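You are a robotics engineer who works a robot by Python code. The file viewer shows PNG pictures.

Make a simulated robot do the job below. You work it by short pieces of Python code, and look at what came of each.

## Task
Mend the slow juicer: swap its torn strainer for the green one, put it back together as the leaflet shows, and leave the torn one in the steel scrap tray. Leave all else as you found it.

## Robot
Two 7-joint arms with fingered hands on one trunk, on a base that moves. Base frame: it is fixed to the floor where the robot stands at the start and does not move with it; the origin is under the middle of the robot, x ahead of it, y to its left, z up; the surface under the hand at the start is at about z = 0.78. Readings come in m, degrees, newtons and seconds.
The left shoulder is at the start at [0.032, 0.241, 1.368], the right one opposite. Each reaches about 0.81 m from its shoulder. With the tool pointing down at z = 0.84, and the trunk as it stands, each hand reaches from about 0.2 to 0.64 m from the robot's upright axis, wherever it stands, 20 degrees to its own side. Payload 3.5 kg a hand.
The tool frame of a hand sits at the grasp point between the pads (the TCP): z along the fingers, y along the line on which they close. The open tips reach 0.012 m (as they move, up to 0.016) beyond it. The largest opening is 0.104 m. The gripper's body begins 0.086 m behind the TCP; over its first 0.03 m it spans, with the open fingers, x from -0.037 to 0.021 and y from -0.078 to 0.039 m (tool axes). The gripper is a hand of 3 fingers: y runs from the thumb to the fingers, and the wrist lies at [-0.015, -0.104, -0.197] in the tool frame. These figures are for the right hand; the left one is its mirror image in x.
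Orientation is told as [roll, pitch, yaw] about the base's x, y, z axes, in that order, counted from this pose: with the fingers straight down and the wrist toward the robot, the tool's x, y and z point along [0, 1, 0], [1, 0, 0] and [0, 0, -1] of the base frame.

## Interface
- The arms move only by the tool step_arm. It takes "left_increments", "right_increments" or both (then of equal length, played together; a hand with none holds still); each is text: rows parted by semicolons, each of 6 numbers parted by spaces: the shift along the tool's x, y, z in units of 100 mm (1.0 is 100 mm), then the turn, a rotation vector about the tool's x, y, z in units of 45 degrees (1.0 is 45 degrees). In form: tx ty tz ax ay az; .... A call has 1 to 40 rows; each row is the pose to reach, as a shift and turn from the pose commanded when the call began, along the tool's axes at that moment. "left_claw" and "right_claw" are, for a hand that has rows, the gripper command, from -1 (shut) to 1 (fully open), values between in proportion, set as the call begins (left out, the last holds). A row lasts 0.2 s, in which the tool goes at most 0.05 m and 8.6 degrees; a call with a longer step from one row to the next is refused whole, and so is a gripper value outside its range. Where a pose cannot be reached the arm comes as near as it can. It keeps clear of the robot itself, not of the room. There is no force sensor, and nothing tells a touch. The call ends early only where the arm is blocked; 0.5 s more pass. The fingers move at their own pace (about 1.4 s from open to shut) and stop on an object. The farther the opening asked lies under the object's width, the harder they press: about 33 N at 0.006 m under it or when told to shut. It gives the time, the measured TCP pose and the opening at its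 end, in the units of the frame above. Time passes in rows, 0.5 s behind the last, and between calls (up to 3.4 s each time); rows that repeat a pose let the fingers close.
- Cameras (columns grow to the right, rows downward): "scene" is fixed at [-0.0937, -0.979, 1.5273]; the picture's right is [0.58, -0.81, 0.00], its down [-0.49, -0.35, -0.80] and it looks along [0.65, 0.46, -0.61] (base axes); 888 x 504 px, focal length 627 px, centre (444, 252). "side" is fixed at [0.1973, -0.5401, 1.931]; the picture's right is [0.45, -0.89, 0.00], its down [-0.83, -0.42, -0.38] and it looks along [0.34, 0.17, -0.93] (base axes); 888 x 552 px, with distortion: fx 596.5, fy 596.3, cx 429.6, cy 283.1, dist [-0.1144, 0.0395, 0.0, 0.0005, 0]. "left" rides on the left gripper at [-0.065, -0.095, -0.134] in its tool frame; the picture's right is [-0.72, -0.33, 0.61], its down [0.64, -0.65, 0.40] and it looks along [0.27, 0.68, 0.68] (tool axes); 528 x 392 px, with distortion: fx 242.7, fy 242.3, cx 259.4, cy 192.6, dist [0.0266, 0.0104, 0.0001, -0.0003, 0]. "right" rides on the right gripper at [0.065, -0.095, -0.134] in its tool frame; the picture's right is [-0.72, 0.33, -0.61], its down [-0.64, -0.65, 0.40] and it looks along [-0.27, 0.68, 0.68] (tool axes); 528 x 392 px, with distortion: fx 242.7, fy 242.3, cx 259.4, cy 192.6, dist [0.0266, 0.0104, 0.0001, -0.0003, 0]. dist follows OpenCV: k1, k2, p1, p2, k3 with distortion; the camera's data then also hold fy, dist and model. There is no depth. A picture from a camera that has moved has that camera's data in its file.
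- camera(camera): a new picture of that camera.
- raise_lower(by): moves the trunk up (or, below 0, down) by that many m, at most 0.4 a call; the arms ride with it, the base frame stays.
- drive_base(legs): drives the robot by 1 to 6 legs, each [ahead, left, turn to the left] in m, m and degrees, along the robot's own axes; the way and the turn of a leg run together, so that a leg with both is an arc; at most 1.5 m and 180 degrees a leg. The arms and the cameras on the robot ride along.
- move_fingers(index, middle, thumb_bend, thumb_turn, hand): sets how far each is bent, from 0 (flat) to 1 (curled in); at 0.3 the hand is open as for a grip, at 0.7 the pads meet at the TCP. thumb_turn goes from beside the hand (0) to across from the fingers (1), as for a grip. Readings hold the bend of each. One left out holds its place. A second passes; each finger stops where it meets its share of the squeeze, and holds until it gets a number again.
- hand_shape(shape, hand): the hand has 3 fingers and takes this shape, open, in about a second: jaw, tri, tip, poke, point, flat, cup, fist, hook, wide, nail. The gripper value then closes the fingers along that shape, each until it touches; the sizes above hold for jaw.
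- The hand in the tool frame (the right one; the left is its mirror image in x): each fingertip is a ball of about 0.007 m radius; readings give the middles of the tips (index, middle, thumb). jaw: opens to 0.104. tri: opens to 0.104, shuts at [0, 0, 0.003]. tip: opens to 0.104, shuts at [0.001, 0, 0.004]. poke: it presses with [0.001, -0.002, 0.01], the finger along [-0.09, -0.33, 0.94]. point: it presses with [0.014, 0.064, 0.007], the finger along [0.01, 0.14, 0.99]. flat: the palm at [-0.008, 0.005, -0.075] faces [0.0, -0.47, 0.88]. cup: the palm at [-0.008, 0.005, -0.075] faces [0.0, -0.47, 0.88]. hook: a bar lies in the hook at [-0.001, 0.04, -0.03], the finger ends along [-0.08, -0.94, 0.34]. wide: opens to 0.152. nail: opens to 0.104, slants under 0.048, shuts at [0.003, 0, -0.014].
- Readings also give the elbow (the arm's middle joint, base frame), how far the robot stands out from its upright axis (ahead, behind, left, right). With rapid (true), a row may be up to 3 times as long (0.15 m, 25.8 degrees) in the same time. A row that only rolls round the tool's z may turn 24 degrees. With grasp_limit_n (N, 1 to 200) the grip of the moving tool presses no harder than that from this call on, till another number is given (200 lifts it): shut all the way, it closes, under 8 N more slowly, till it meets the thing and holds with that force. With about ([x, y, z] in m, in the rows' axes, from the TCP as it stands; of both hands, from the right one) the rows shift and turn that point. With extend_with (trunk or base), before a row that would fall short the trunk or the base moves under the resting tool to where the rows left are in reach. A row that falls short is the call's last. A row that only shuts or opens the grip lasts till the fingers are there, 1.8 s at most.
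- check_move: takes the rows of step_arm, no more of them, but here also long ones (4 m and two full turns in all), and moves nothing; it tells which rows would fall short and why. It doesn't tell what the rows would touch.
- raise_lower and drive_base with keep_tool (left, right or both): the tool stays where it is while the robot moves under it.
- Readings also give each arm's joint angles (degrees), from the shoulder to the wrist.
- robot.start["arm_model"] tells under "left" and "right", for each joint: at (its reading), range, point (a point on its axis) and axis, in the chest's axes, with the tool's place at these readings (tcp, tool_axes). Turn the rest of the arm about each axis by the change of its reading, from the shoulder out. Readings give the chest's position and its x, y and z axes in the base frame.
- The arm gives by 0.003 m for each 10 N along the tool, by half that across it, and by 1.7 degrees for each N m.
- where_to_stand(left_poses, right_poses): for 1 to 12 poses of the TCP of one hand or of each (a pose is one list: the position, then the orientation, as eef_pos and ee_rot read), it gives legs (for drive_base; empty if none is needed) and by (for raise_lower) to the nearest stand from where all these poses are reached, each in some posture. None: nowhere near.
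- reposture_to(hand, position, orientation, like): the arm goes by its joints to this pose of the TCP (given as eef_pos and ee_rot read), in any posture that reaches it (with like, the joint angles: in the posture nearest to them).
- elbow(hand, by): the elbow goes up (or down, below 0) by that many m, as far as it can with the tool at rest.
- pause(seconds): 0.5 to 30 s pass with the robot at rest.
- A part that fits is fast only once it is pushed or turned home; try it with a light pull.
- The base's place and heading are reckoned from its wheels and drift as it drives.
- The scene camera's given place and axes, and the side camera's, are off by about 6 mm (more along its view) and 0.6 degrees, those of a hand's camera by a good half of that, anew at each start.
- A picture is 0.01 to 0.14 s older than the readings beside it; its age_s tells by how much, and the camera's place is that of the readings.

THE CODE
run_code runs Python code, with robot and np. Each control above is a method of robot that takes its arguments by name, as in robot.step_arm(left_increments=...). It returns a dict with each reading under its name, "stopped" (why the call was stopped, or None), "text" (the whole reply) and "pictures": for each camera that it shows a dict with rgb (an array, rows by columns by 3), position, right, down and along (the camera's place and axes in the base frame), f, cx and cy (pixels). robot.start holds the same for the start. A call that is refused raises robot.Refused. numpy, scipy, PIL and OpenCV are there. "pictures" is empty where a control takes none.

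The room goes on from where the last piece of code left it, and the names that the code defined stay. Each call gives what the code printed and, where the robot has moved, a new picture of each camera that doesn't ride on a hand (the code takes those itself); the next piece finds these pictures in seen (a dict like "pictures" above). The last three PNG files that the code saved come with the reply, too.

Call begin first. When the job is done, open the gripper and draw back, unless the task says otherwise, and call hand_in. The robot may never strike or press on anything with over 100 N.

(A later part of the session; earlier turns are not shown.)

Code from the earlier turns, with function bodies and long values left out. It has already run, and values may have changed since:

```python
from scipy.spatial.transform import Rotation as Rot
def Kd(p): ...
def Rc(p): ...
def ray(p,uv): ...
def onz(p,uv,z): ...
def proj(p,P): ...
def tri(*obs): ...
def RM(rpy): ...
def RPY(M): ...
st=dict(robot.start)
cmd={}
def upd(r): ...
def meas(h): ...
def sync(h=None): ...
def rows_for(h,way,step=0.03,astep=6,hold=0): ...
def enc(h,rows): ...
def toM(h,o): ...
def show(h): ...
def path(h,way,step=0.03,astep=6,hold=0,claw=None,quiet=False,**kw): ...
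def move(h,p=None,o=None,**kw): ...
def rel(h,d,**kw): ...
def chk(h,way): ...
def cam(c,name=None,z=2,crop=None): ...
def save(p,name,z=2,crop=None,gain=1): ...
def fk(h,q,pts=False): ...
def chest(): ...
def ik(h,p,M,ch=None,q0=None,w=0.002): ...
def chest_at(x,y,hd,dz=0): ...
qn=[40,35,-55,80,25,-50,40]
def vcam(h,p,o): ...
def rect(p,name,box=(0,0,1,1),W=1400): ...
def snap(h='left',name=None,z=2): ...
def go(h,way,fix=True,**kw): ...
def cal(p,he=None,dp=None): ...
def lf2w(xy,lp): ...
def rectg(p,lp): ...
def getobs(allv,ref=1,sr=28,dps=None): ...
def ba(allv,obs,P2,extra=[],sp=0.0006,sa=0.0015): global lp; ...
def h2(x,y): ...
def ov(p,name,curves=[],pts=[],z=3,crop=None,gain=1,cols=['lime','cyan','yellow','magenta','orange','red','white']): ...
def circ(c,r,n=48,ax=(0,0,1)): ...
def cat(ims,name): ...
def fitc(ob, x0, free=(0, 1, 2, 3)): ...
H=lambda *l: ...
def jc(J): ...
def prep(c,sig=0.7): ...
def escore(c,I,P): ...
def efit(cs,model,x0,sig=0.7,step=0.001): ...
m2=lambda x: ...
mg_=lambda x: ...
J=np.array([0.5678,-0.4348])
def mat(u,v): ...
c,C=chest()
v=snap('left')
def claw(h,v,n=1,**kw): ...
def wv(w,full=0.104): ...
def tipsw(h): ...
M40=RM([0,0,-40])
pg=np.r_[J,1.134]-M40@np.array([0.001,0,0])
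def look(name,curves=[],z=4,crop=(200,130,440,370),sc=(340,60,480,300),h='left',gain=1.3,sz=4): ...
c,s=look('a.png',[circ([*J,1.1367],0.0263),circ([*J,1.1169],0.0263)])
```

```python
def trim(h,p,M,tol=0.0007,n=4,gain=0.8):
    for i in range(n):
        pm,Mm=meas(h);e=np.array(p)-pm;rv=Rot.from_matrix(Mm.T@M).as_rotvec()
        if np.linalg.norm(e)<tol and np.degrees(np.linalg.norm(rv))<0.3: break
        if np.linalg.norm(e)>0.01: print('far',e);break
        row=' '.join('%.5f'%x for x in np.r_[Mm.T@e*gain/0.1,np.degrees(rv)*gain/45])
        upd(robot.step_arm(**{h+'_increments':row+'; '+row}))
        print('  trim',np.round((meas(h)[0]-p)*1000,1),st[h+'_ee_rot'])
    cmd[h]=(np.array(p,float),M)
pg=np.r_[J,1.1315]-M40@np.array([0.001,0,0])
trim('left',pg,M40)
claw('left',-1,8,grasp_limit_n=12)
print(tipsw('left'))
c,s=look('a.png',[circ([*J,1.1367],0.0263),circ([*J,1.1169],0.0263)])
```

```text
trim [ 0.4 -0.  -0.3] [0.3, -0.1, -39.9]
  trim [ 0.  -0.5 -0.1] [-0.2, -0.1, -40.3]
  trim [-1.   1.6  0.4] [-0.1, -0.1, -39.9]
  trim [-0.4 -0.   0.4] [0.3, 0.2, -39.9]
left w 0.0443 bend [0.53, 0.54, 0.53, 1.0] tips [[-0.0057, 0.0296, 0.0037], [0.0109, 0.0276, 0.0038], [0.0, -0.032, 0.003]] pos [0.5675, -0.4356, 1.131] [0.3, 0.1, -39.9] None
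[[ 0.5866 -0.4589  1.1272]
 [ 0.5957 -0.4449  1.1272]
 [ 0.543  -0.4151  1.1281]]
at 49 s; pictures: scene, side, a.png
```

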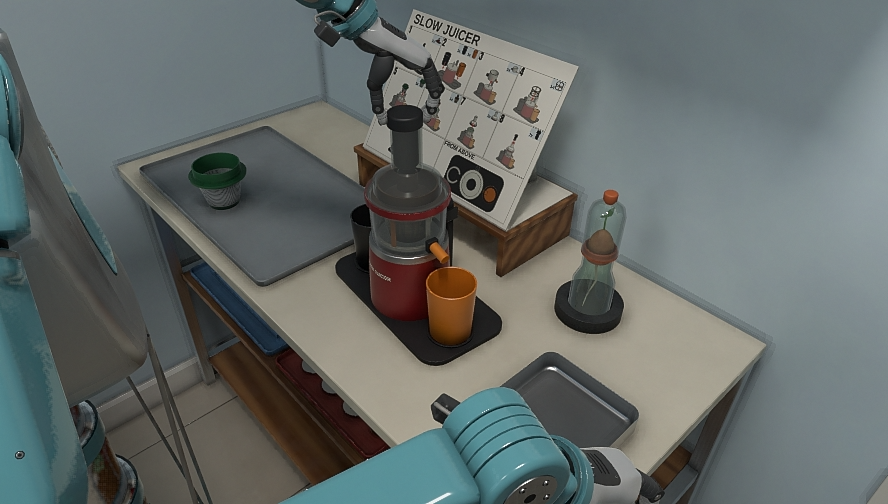

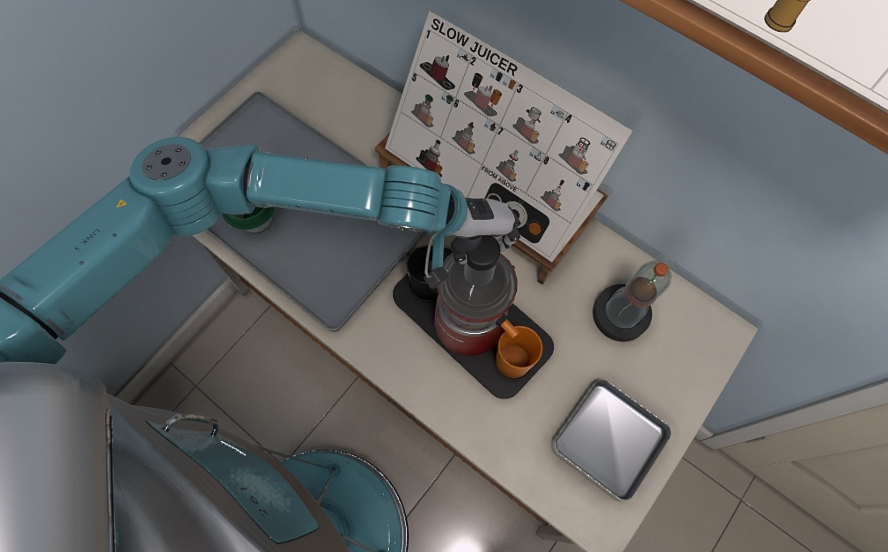

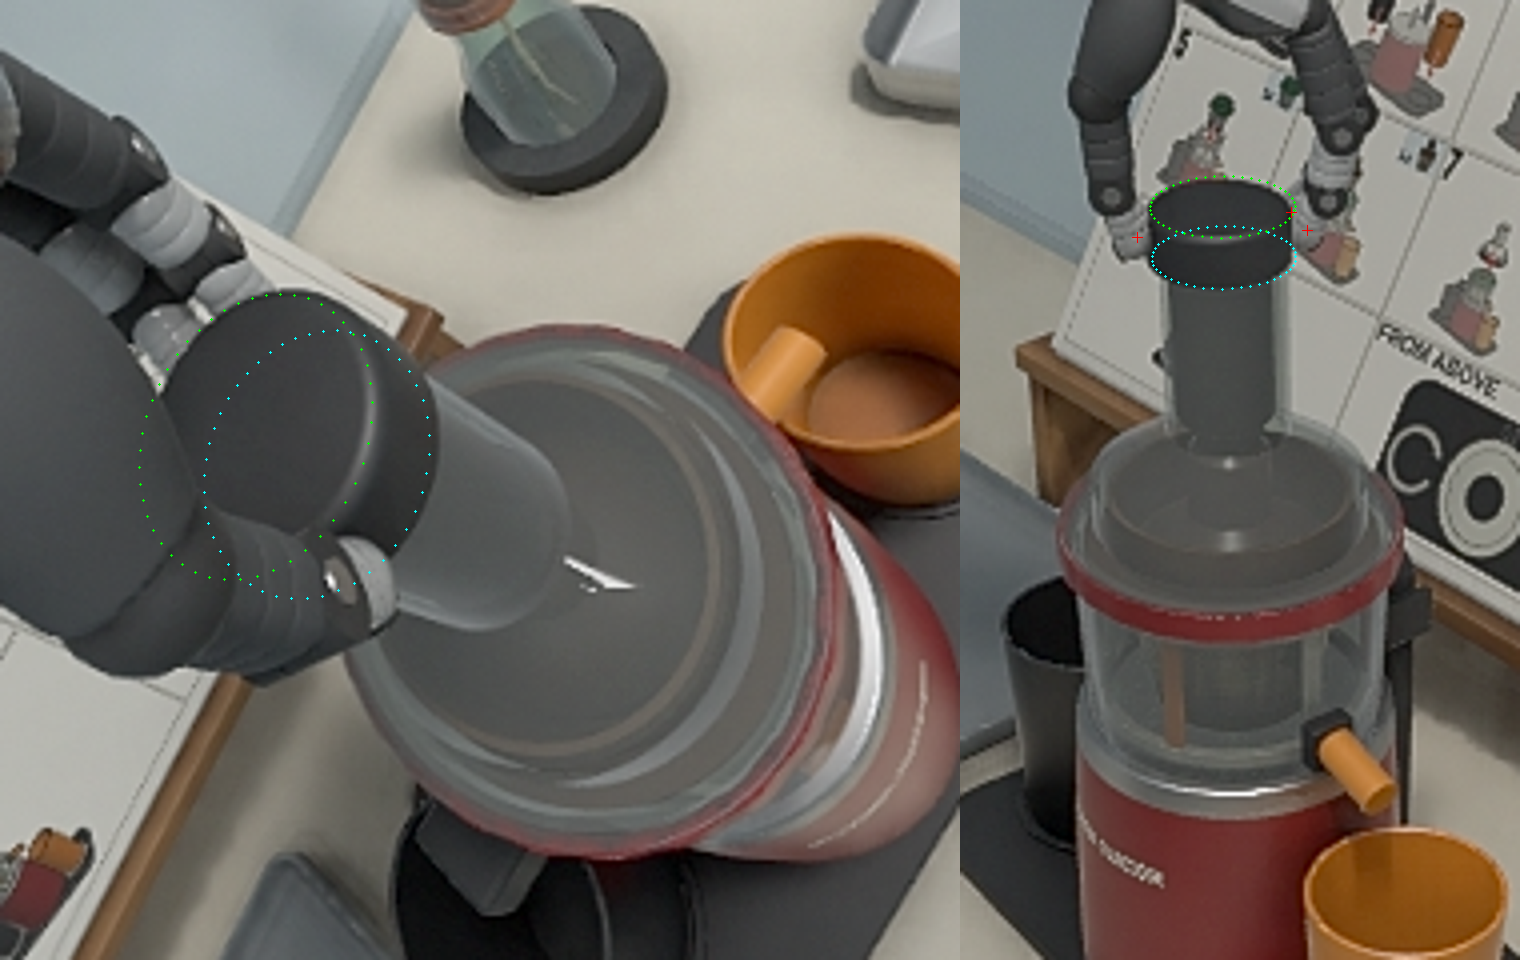

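```python
sync('left');P_push=meas('left')
rel('left',[0,0,0.03],step=0.005)
print(st['left_width'],st['left_fingertips'])
c,s=look('a.png',[circ([*J,1.1367+.03],0.0263),circ([*J,1.1169+.03],0.0263),circ([*J,1.0054],0.0685)],sc=(340,40,480,280))
```

```text
left pos [ 0.5673 -0.4366  1.1627] rot [0.3, 0.1, -39.9] w 0.0434 err [-0.2 -1.   1.7] q [84.9, 9.2, -80.7, 73.4, 59.1, -65.6, 37.8] elb [0.3923, -0.0992, 1.3376] t 50.1
0.0434 [[-0.0057, 0.0296, 0.0037], [0.0103, 0.0268, 0.0041], [0.0, -0.032, 0.003]]
at 50 s; pictures: scene, side, a.png
```

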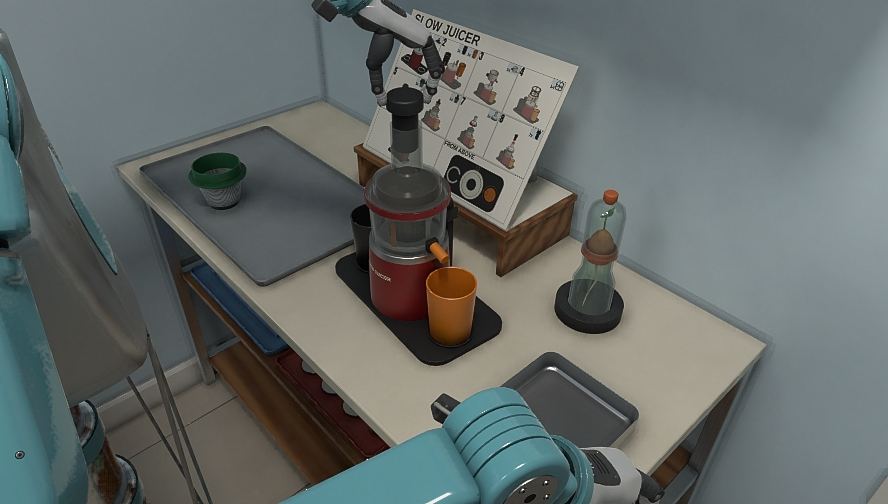

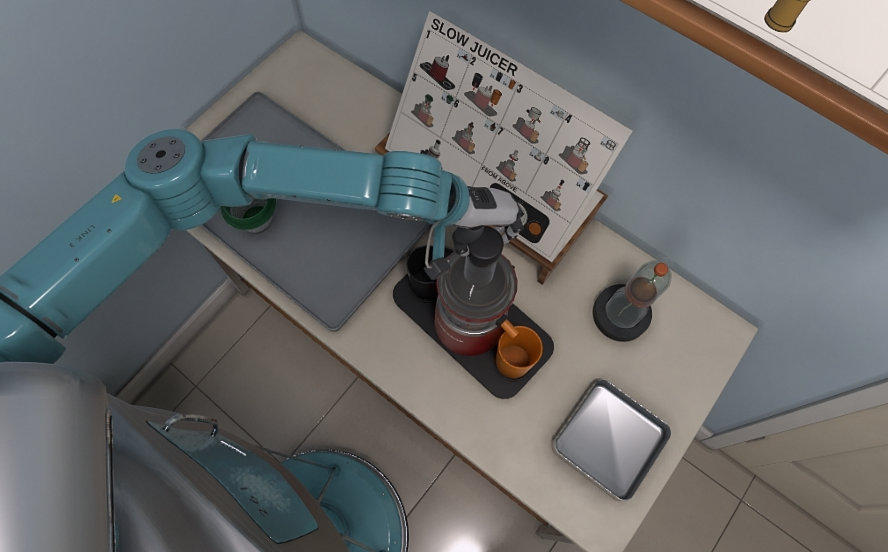

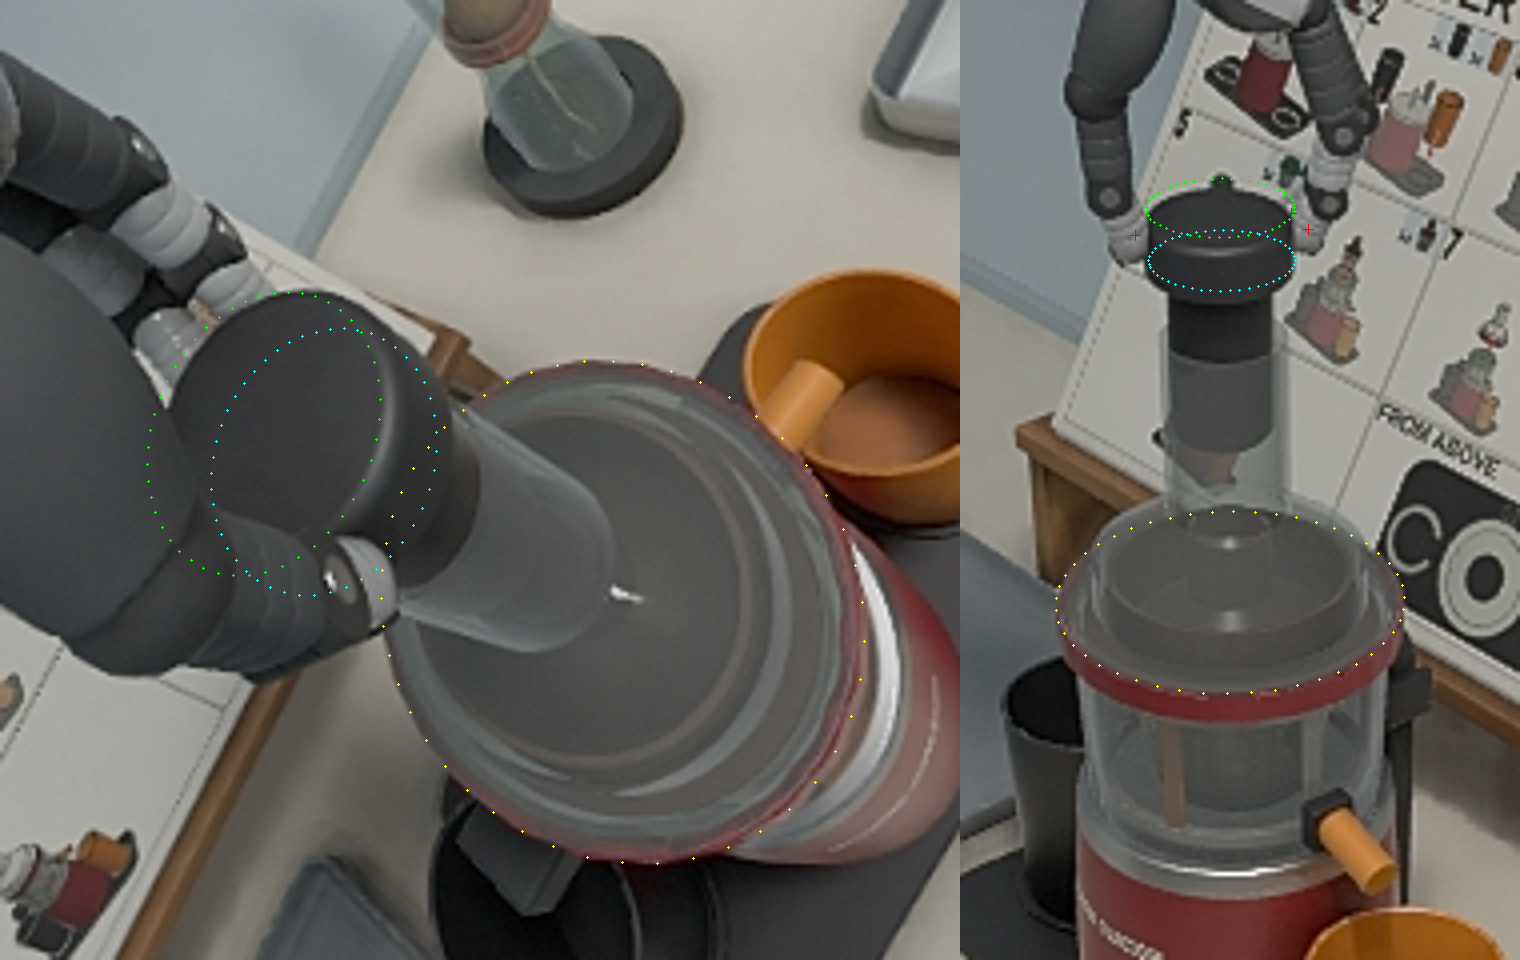

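```python
def cyl(x,rs):
    # x: cx,cy,cz,tiltx,tilty ; rs: list of (offset along axis, r)
    ax=np.array([x[3],x[4],1.]);ax/=np.linalg.norm(ax)
    return [circ(np.array(x[:3])+ax*o,r,120,ax) for o,r in rs]
PU=[(0,0.0263),(-0.0198,0.0263)]
def totool(h,P): p,M=meas(h);return M.T@(np.array(P)-p)
x,sc_=efit([c,s],lambda x:cyl([*x,0,0],PU),[J[0]-0.002,J[1]-0.002,1.164]);print(x,sc_,totool('left',x))
c_old=c
upd(robot.pause(seconds=3));print(st['left_width'],st['left_fingertips'])
c,s=look('a.png',cyl([*x,0,0],PU),sc=(360,70,450,170),sz=9)
x,sc_=efit([c,s],lambda x:cyl([*x,0,0],PU),x);print(x,sc_,totool('left',x))
print(np.abs(c['rgb'].astype(int)-c_old['rgb'])[200:280,240:320].mean())
```

```text
[ 0.5666 -0.4366  1.1635] 1.0435687279810872 [-0.0005 -0.0005 -0.0008]
0.0434 [[-0.0057, 0.0296, 0.0037], [0.0103, 0.0268, 0.0041], [0.0, -0.032, 0.003]]
[ 0.5659 -0.4364  1.1644] 1.088290867861847 [-0.0009 -0.0012 -0.0022]
2.26625
at 53 s; pictures: scene, side, a.png
```

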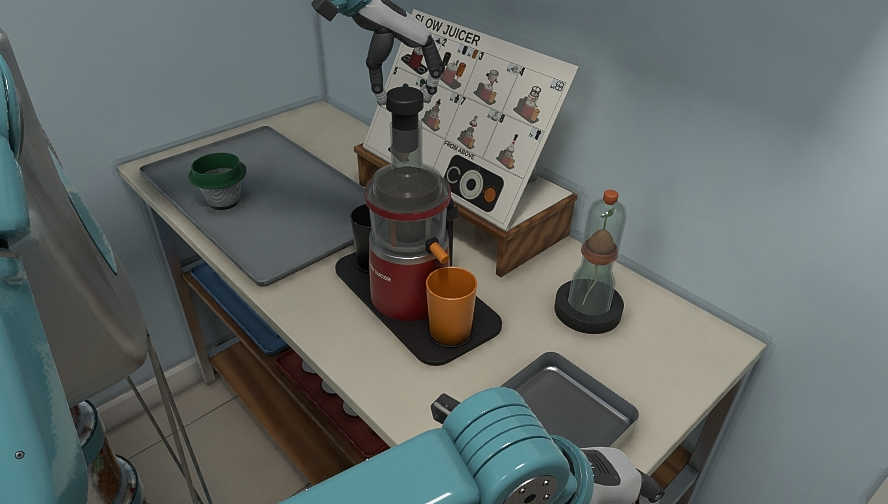

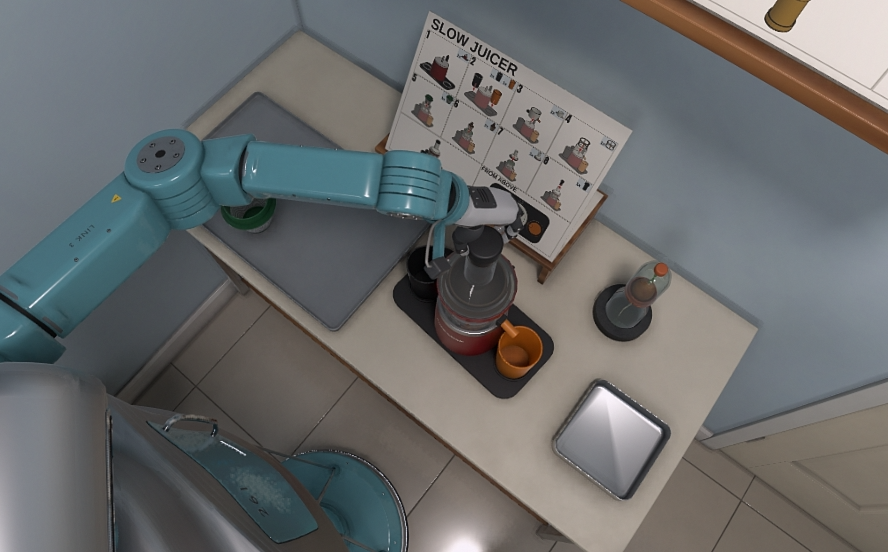

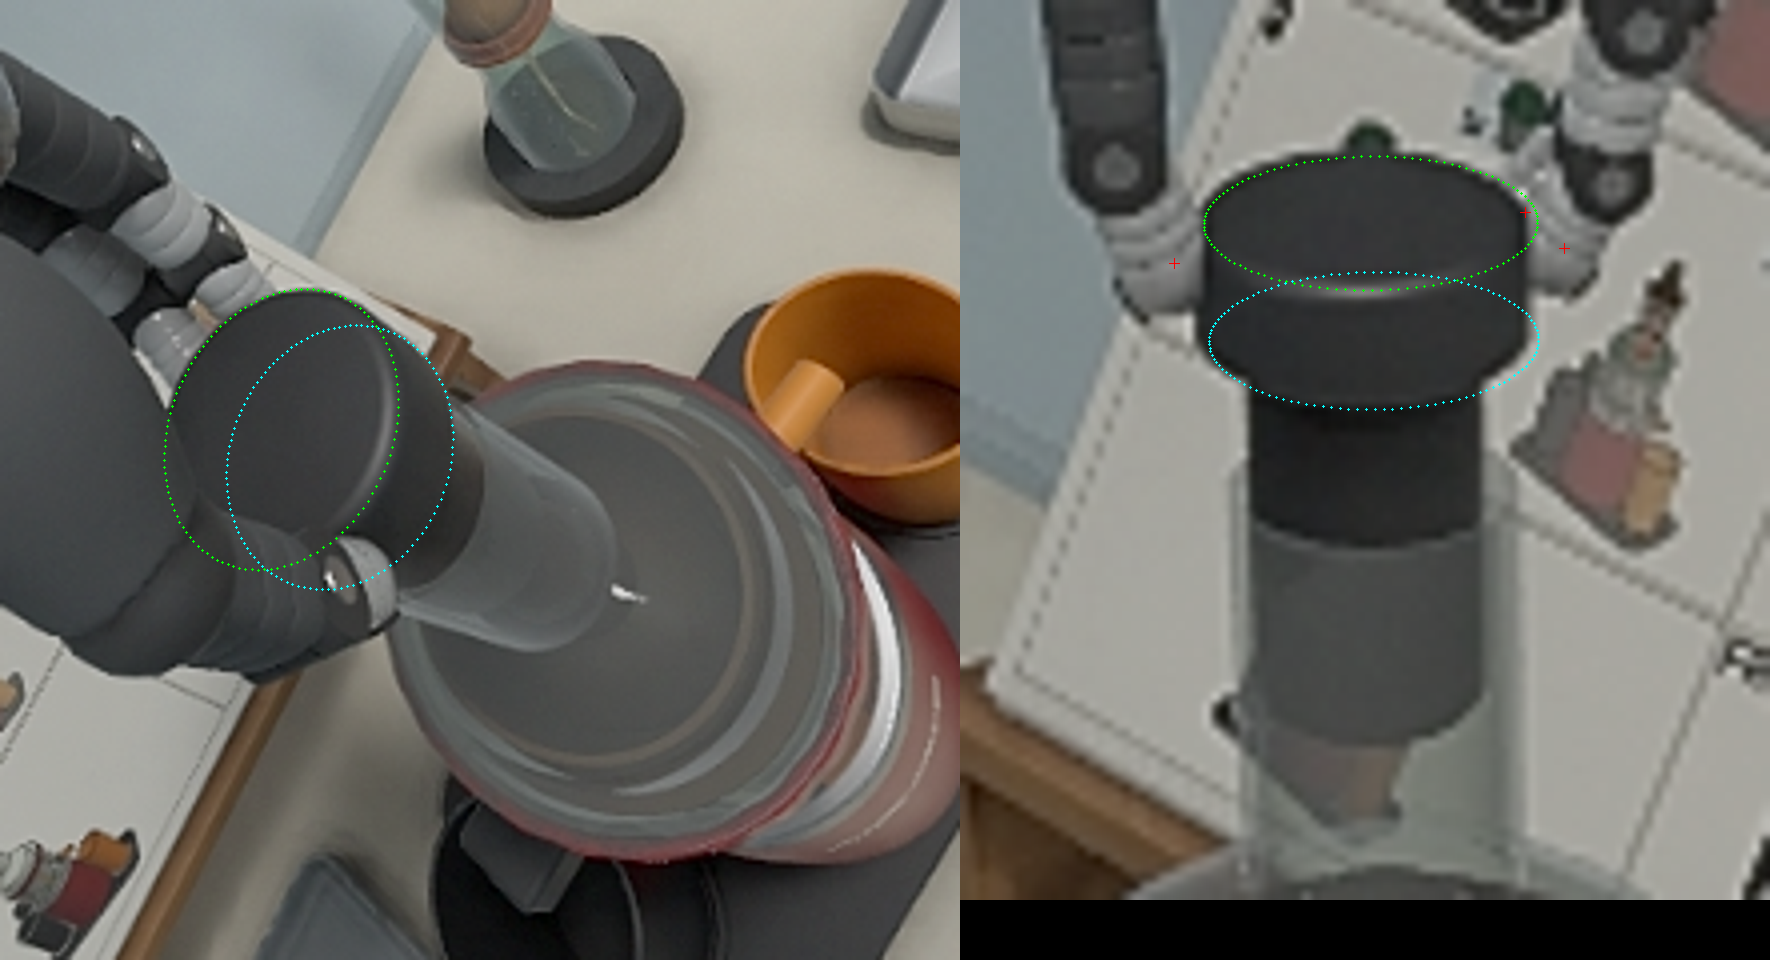

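```python
go('left',(np.r_[meas('left')[0][:2],1.1345],M40),step=0.005,fix=False)
claw('left',wv(0.072),4)
c,s=look('a.png',cyl([*J,1.1367,0,0],PU),sc=(360,80,450,180),sz=9)
x,sc_=efit([c,s],lambda x:cyl([*x,0,0],PU),[*J,1.1367]);print(x,sc_)
pg=np.r_[x[:2],1.126]-M40@np.array([0.0025,-0.001,0])
go('left',(pg,M40),step=0.005,fix=False);trim('left',pg,M40,tol=0.001,n=2)
claw('left',-1,8,grasp_limit_n=12)
c,s=look('b.png',cyl([*x,0,0],PU),sc=(360,80,450,180),sz=9)
x,sc_=efit([c,s],lambda x:cyl([*x,0,0],PU),x);print(x,sc_,totool('left',x))
```

```text
left pos [ 0.5667 -0.4359  1.1354] rot [0.3, 0.1, -39.9] w 0.0435 err [-0.7  0.6  0.9] q [82.0, 9.4, -81.8, 73.4, 56.5, -63.3, 38.5] elb [0.3927, -0.0985, 1.3219] t 54.8
left w 0.072 bend [0.43, 0.42, 0.42, 0.99] tips [[-0.0062, 0.0433, 0.0042], [0.0104, 0.0436, 0.0043], [0.0, -0.0437, 0.0033]] pos [0.5663, -0.4353, 1.1355] [0.3, 0.2, -39.9] None
[ 0.5673 -0.435   1.1347] 1.149552613042377
left pos [ 0.568  -0.4382  1.1246] rot [-0.4, -0.2, -40.4] w 0.072 err [ 1.5 -0.6 -1.4] q [80.8, 9.3, -81.8, 72.6, 56.1, -61.7, 37.8] elb [0.3909, -0.1002, 1.3138] t 57.4
  trim [-0.7 -0.9  0.8] [-0.3, 0.3, -39.9]
  trim [-0.2 -0.8 -0.4] [0.1, -0.3, -39.9]
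left w 0.044 bend [0.53, 0.53, 0.52, 1.0] tips [[-0.0062, 0.029, 0.0039], [0.0115, 0.0276, 0.0039], [-0.0005, -0.0326, 0.0026]] pos [0.5667, -0.438, 1.1255] [0.1, -0.3, -39.8] None
[ 0.5664 -0.4347  1.1348] 1.1155958404970443 [ 0.0023 -0.0023 -0.0093]
at 61 s; pictures: scene, side, a.png, b.png
```

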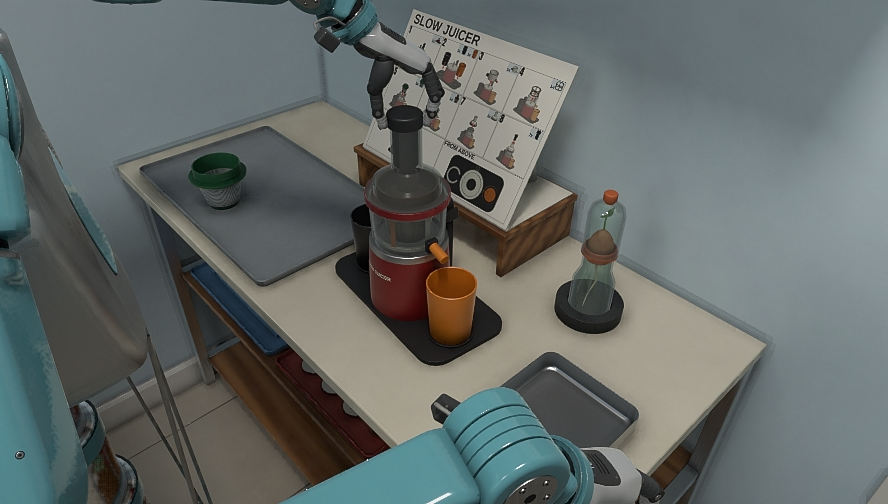

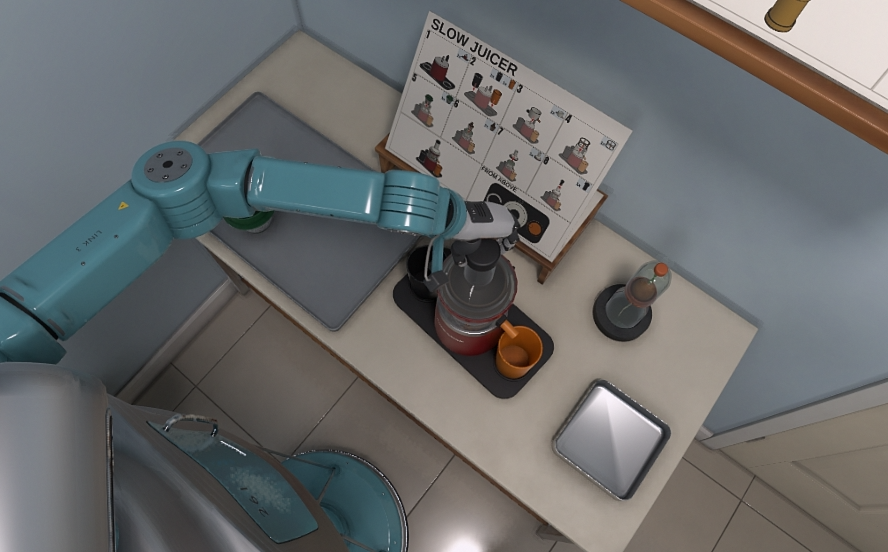

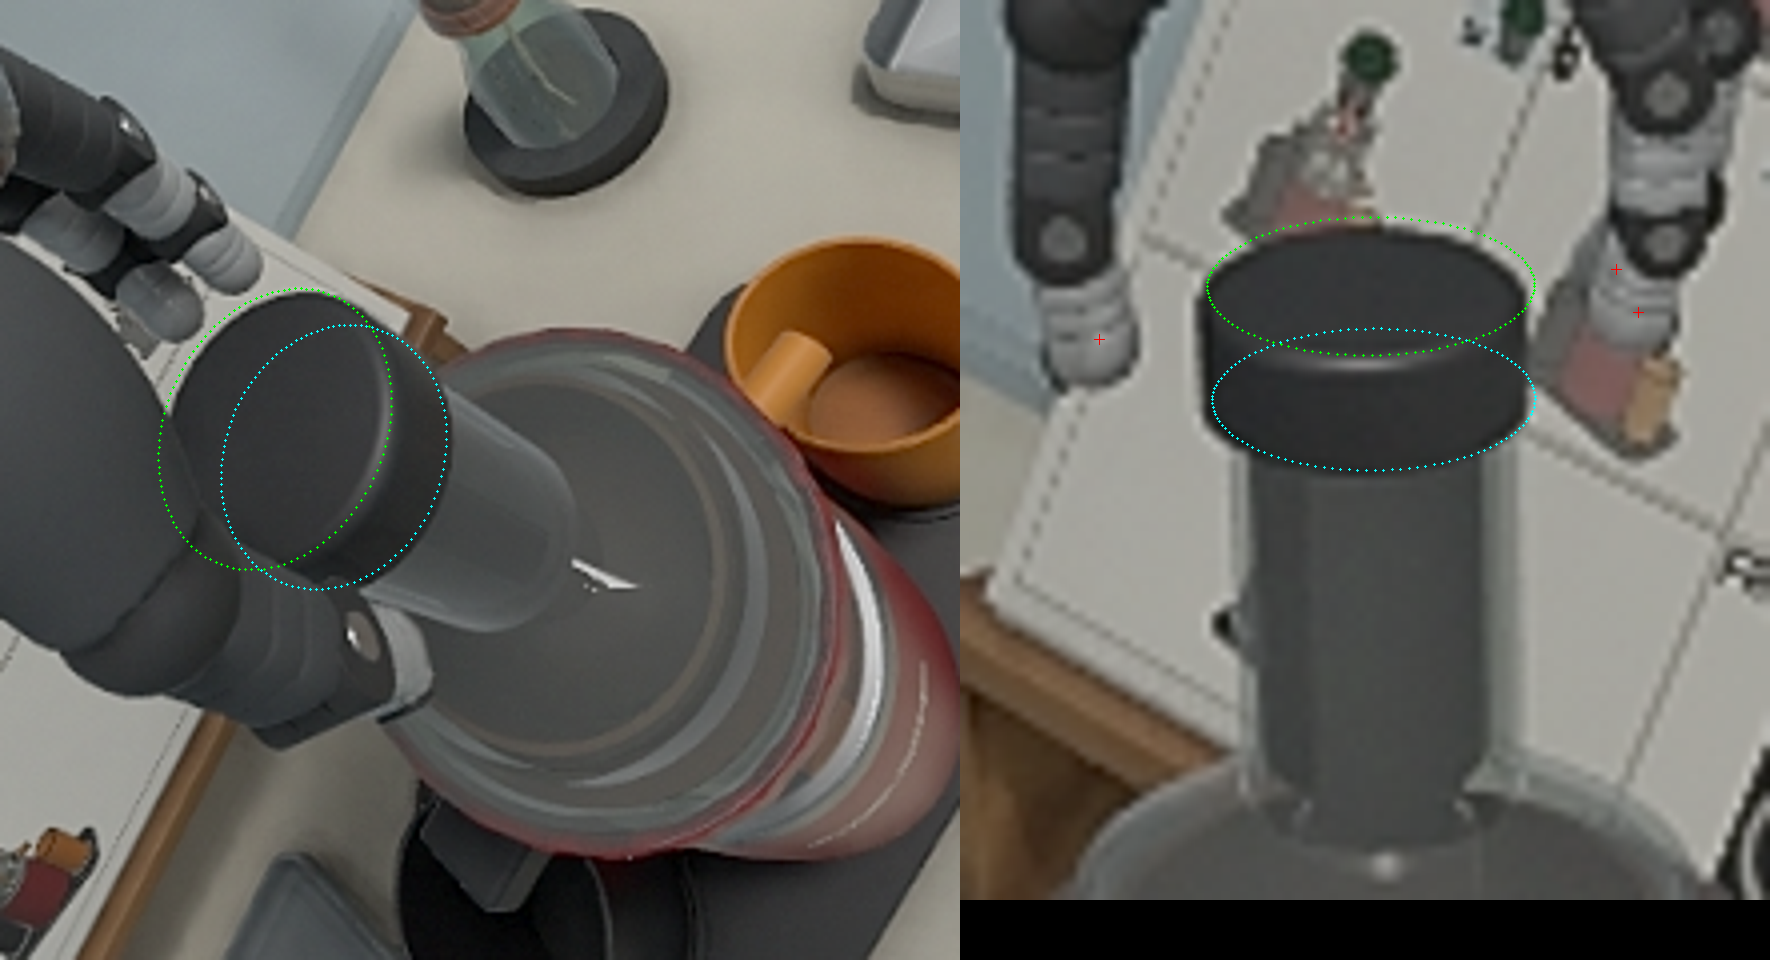

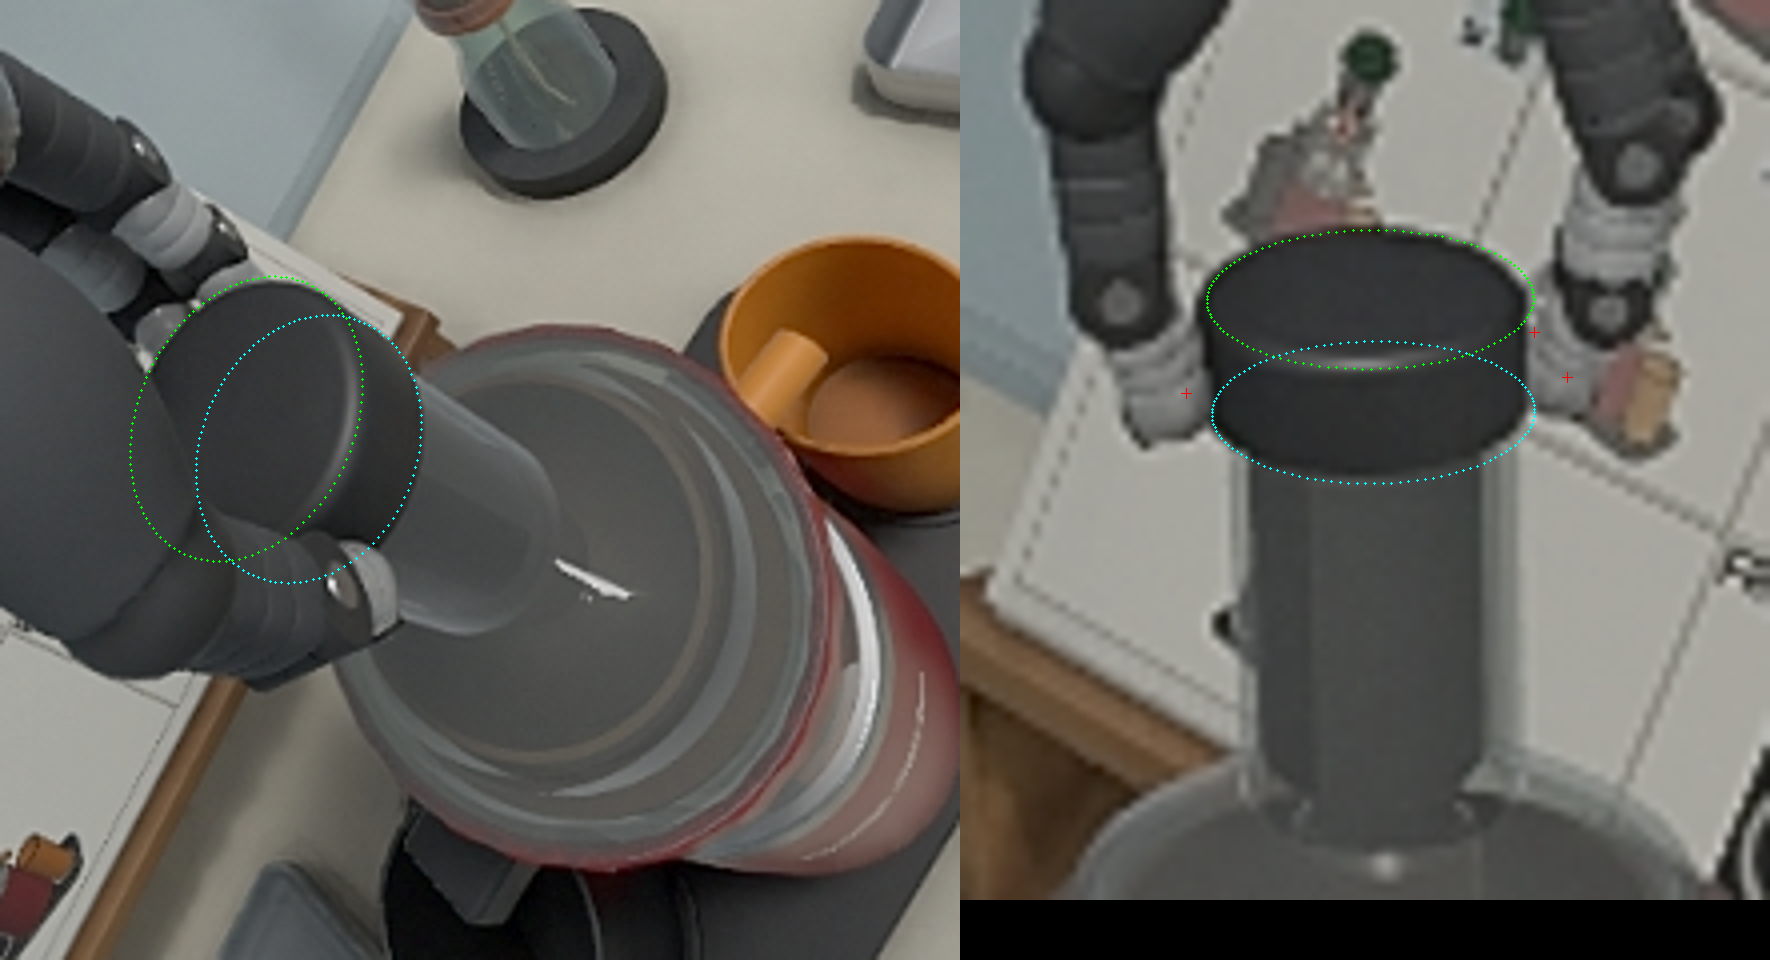

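```python
sync('left');P_push=meas('left')
rel('left',[0,0,0.035],step=0.005)
print(st['left_width'],st['left_fingertips'])
c,s=look('a.png',cyl([x[0],x[1],x[2]+0.035,0,0],PU),sc=(360,60,450,160),sz=9)
x,sc_=efit([c,s],lambda x:cyl([*x,0,0],PU),x+[0,0,0.035]);t=totool('left',x);print(x,sc_,t)
if abs(t[0]-0.002)<0.003 and t[2]<-0.005:
    rel('left',[0,0,0.06],step=0.008)
    x=x+[0,0,0.06]
    c,s=look('b.png',cyl([*x,0,0],PU),sc=(355,25,455,135),sz=8)
    x,sc_=efit([c,s],lambda x:cyl([*x,0,0],PU),x);t=totool('left',x);print(x,sc_,t)
```

```text
left pos [ 0.5672 -0.4378  1.1614] rot [0.1, -0.3, -39.8] w 0.0442 err [0.5 0.2 0.9] q [84.8, 9.5, -81.3, 74.0, 58.7, -64.9, 38.6] elb [0.3931, -0.0987, 1.3359] t 62.9
0.0442 [[-0.0062, 0.029, 0.0039], [0.0115, 0.0276, 0.0039], [-0.0005, -0.0326, 0.0026]]
[ 0.5669 -0.4355  1.1708] 1.0245749485460312 [ 0.0016 -0.0017 -0.0094]
left pos [ 0.5654 -0.4379  1.2198] rot [0.1, -0.3, -39.8] w 0.0442 err [-1.3  0.1 -0.7] q [89.9, 8.7, -77.3, 73.2, 62.9, -70.5, 36.4] elb [0.3961, -0.1016, 1.3644] t 64.8
[ 0.565  -0.4366  1.2299] 1.0236502235714482 [ 0.0008 -0.0011 -0.0101]
at 65 s; pictures: scene, side, a.png, b.png
```

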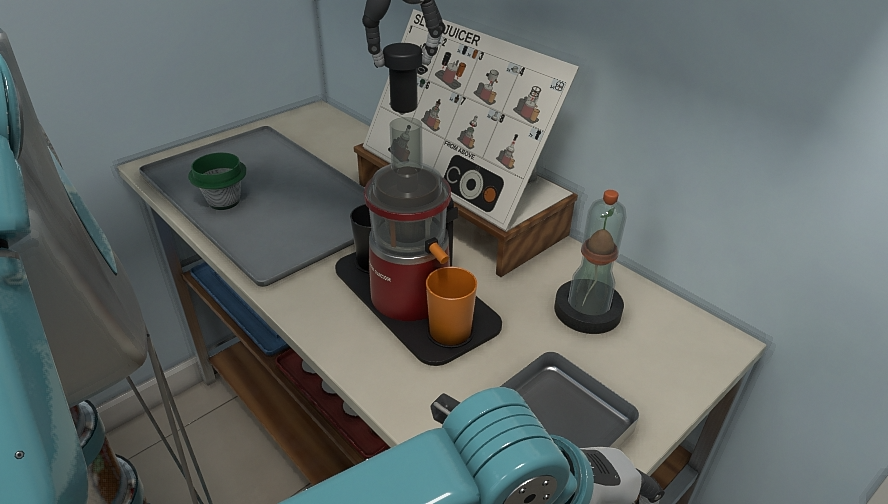

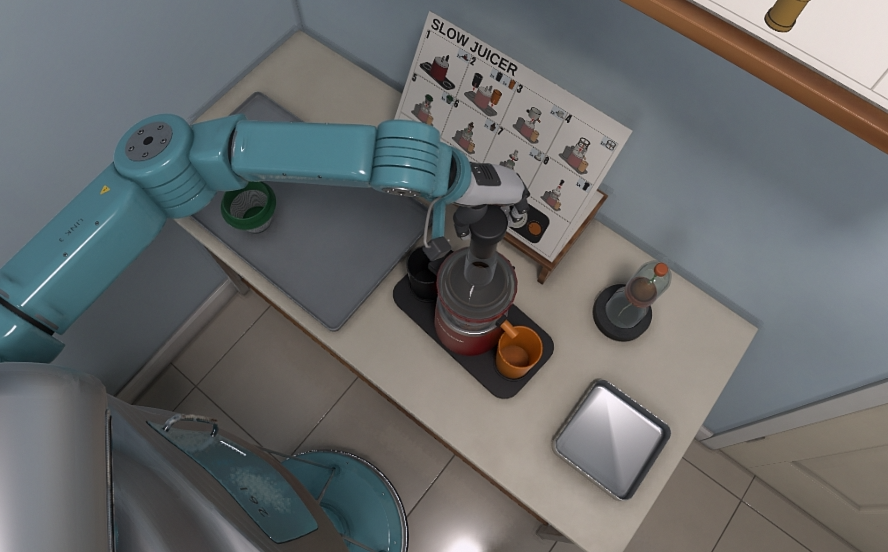

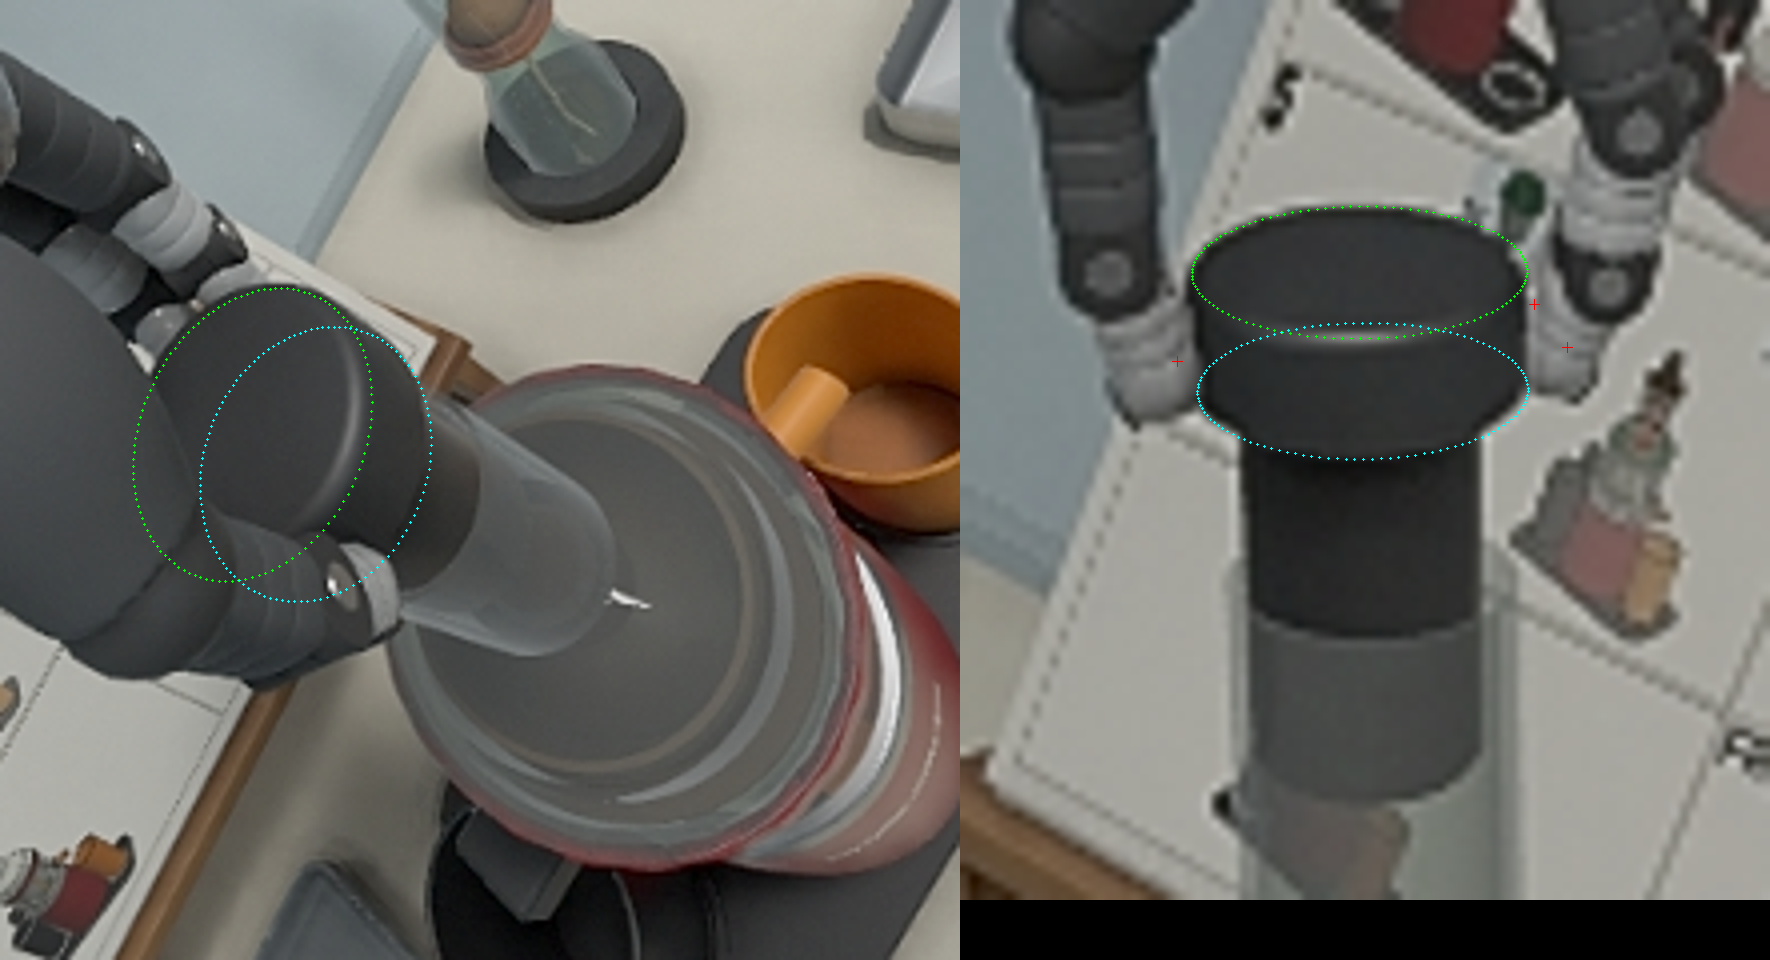

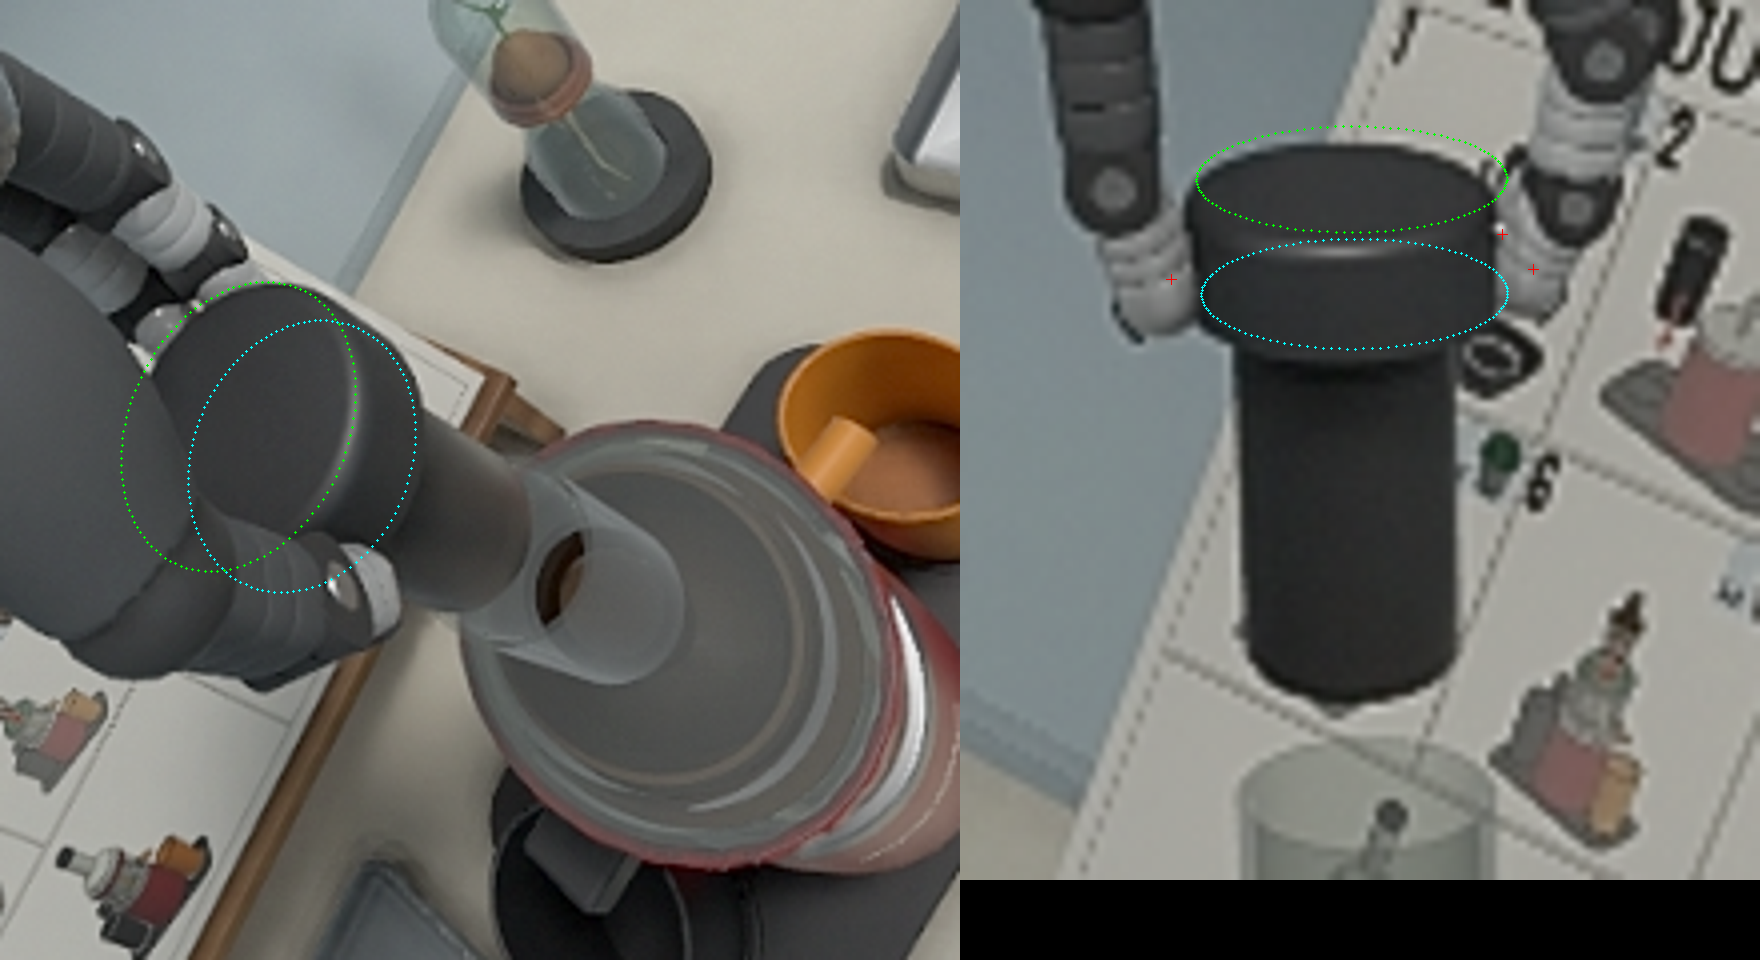

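```python
def px(crop,z,X,Y,off=0): return np.array([crop[0]+(X-off)/z-0.5,crop[1]+Y/z-0.5])
cs=(355,25,455,135);ch_=(200,130,440,370)
b,e=fitc([(s,[px(cs,8,*u,960) for u in [(1243,650),(1280,684),(1350,698),(1420,684),(1456,650)]]),(c,[px(ch_,4,*u) for u in [(529,530),(510,580),(455,611),(520,490)]])],[0.565,-0.4366,1.147,0.0185]);print(b,e,totool('left',b[:3]))
b2,e=fitc([(s,[px(cs,8,*u,960) for u in [(1239,800),(1290,752),(1365,737),(1450,757),(1495,800)]]),(c,[px(ch_,4,*u) for u in [(467,625),(540,468),(580,490)]])],[*J,1.117,0.023],free=(2,3));print(b2,e)
ov(s,'a.png',[circ(b[:3],b[3]),circ(b2[:3],b2[3])],z=10,crop=(370,80,440,150))
PP=mat(.07,.08);M20=RM([0,0,-20])
go('left',[((0.55,-0.25,1.22),[0,0,-30]),((*PP,1.10),M20),((*PP,0.895),M20)],step=0.02,astep=4)
p,M=meas('left');tb=totool
bt=np.array(b[:3])
```

```text
[ 0.5657 -0.4342  1.1454  0.0184] [ 1.6  0.4  0.6  0.  -0.1 -0.3 -1.2 -0.8  0.2] [ 0.0029 -0.0025  0.0744]
[ 0.5678 -0.4348  1.1163  0.0235] [ 0.2  0.4  0.9 -0.5 -0.1 -3.2  0.5  2.4]
left pos [ 0.5145 -0.1404  0.8937] rot [0.1, 0.0, -19.9] w 0.0444 err [ 0.5 -2.  -1.3] q [49.6, 50.8, -87.0, 97.0, 19.8, -42.8, 67.2] elb [0.2891, 0.12, 1.2241] t 72.1
at 72 s; pictures: scene, side, a.png
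```

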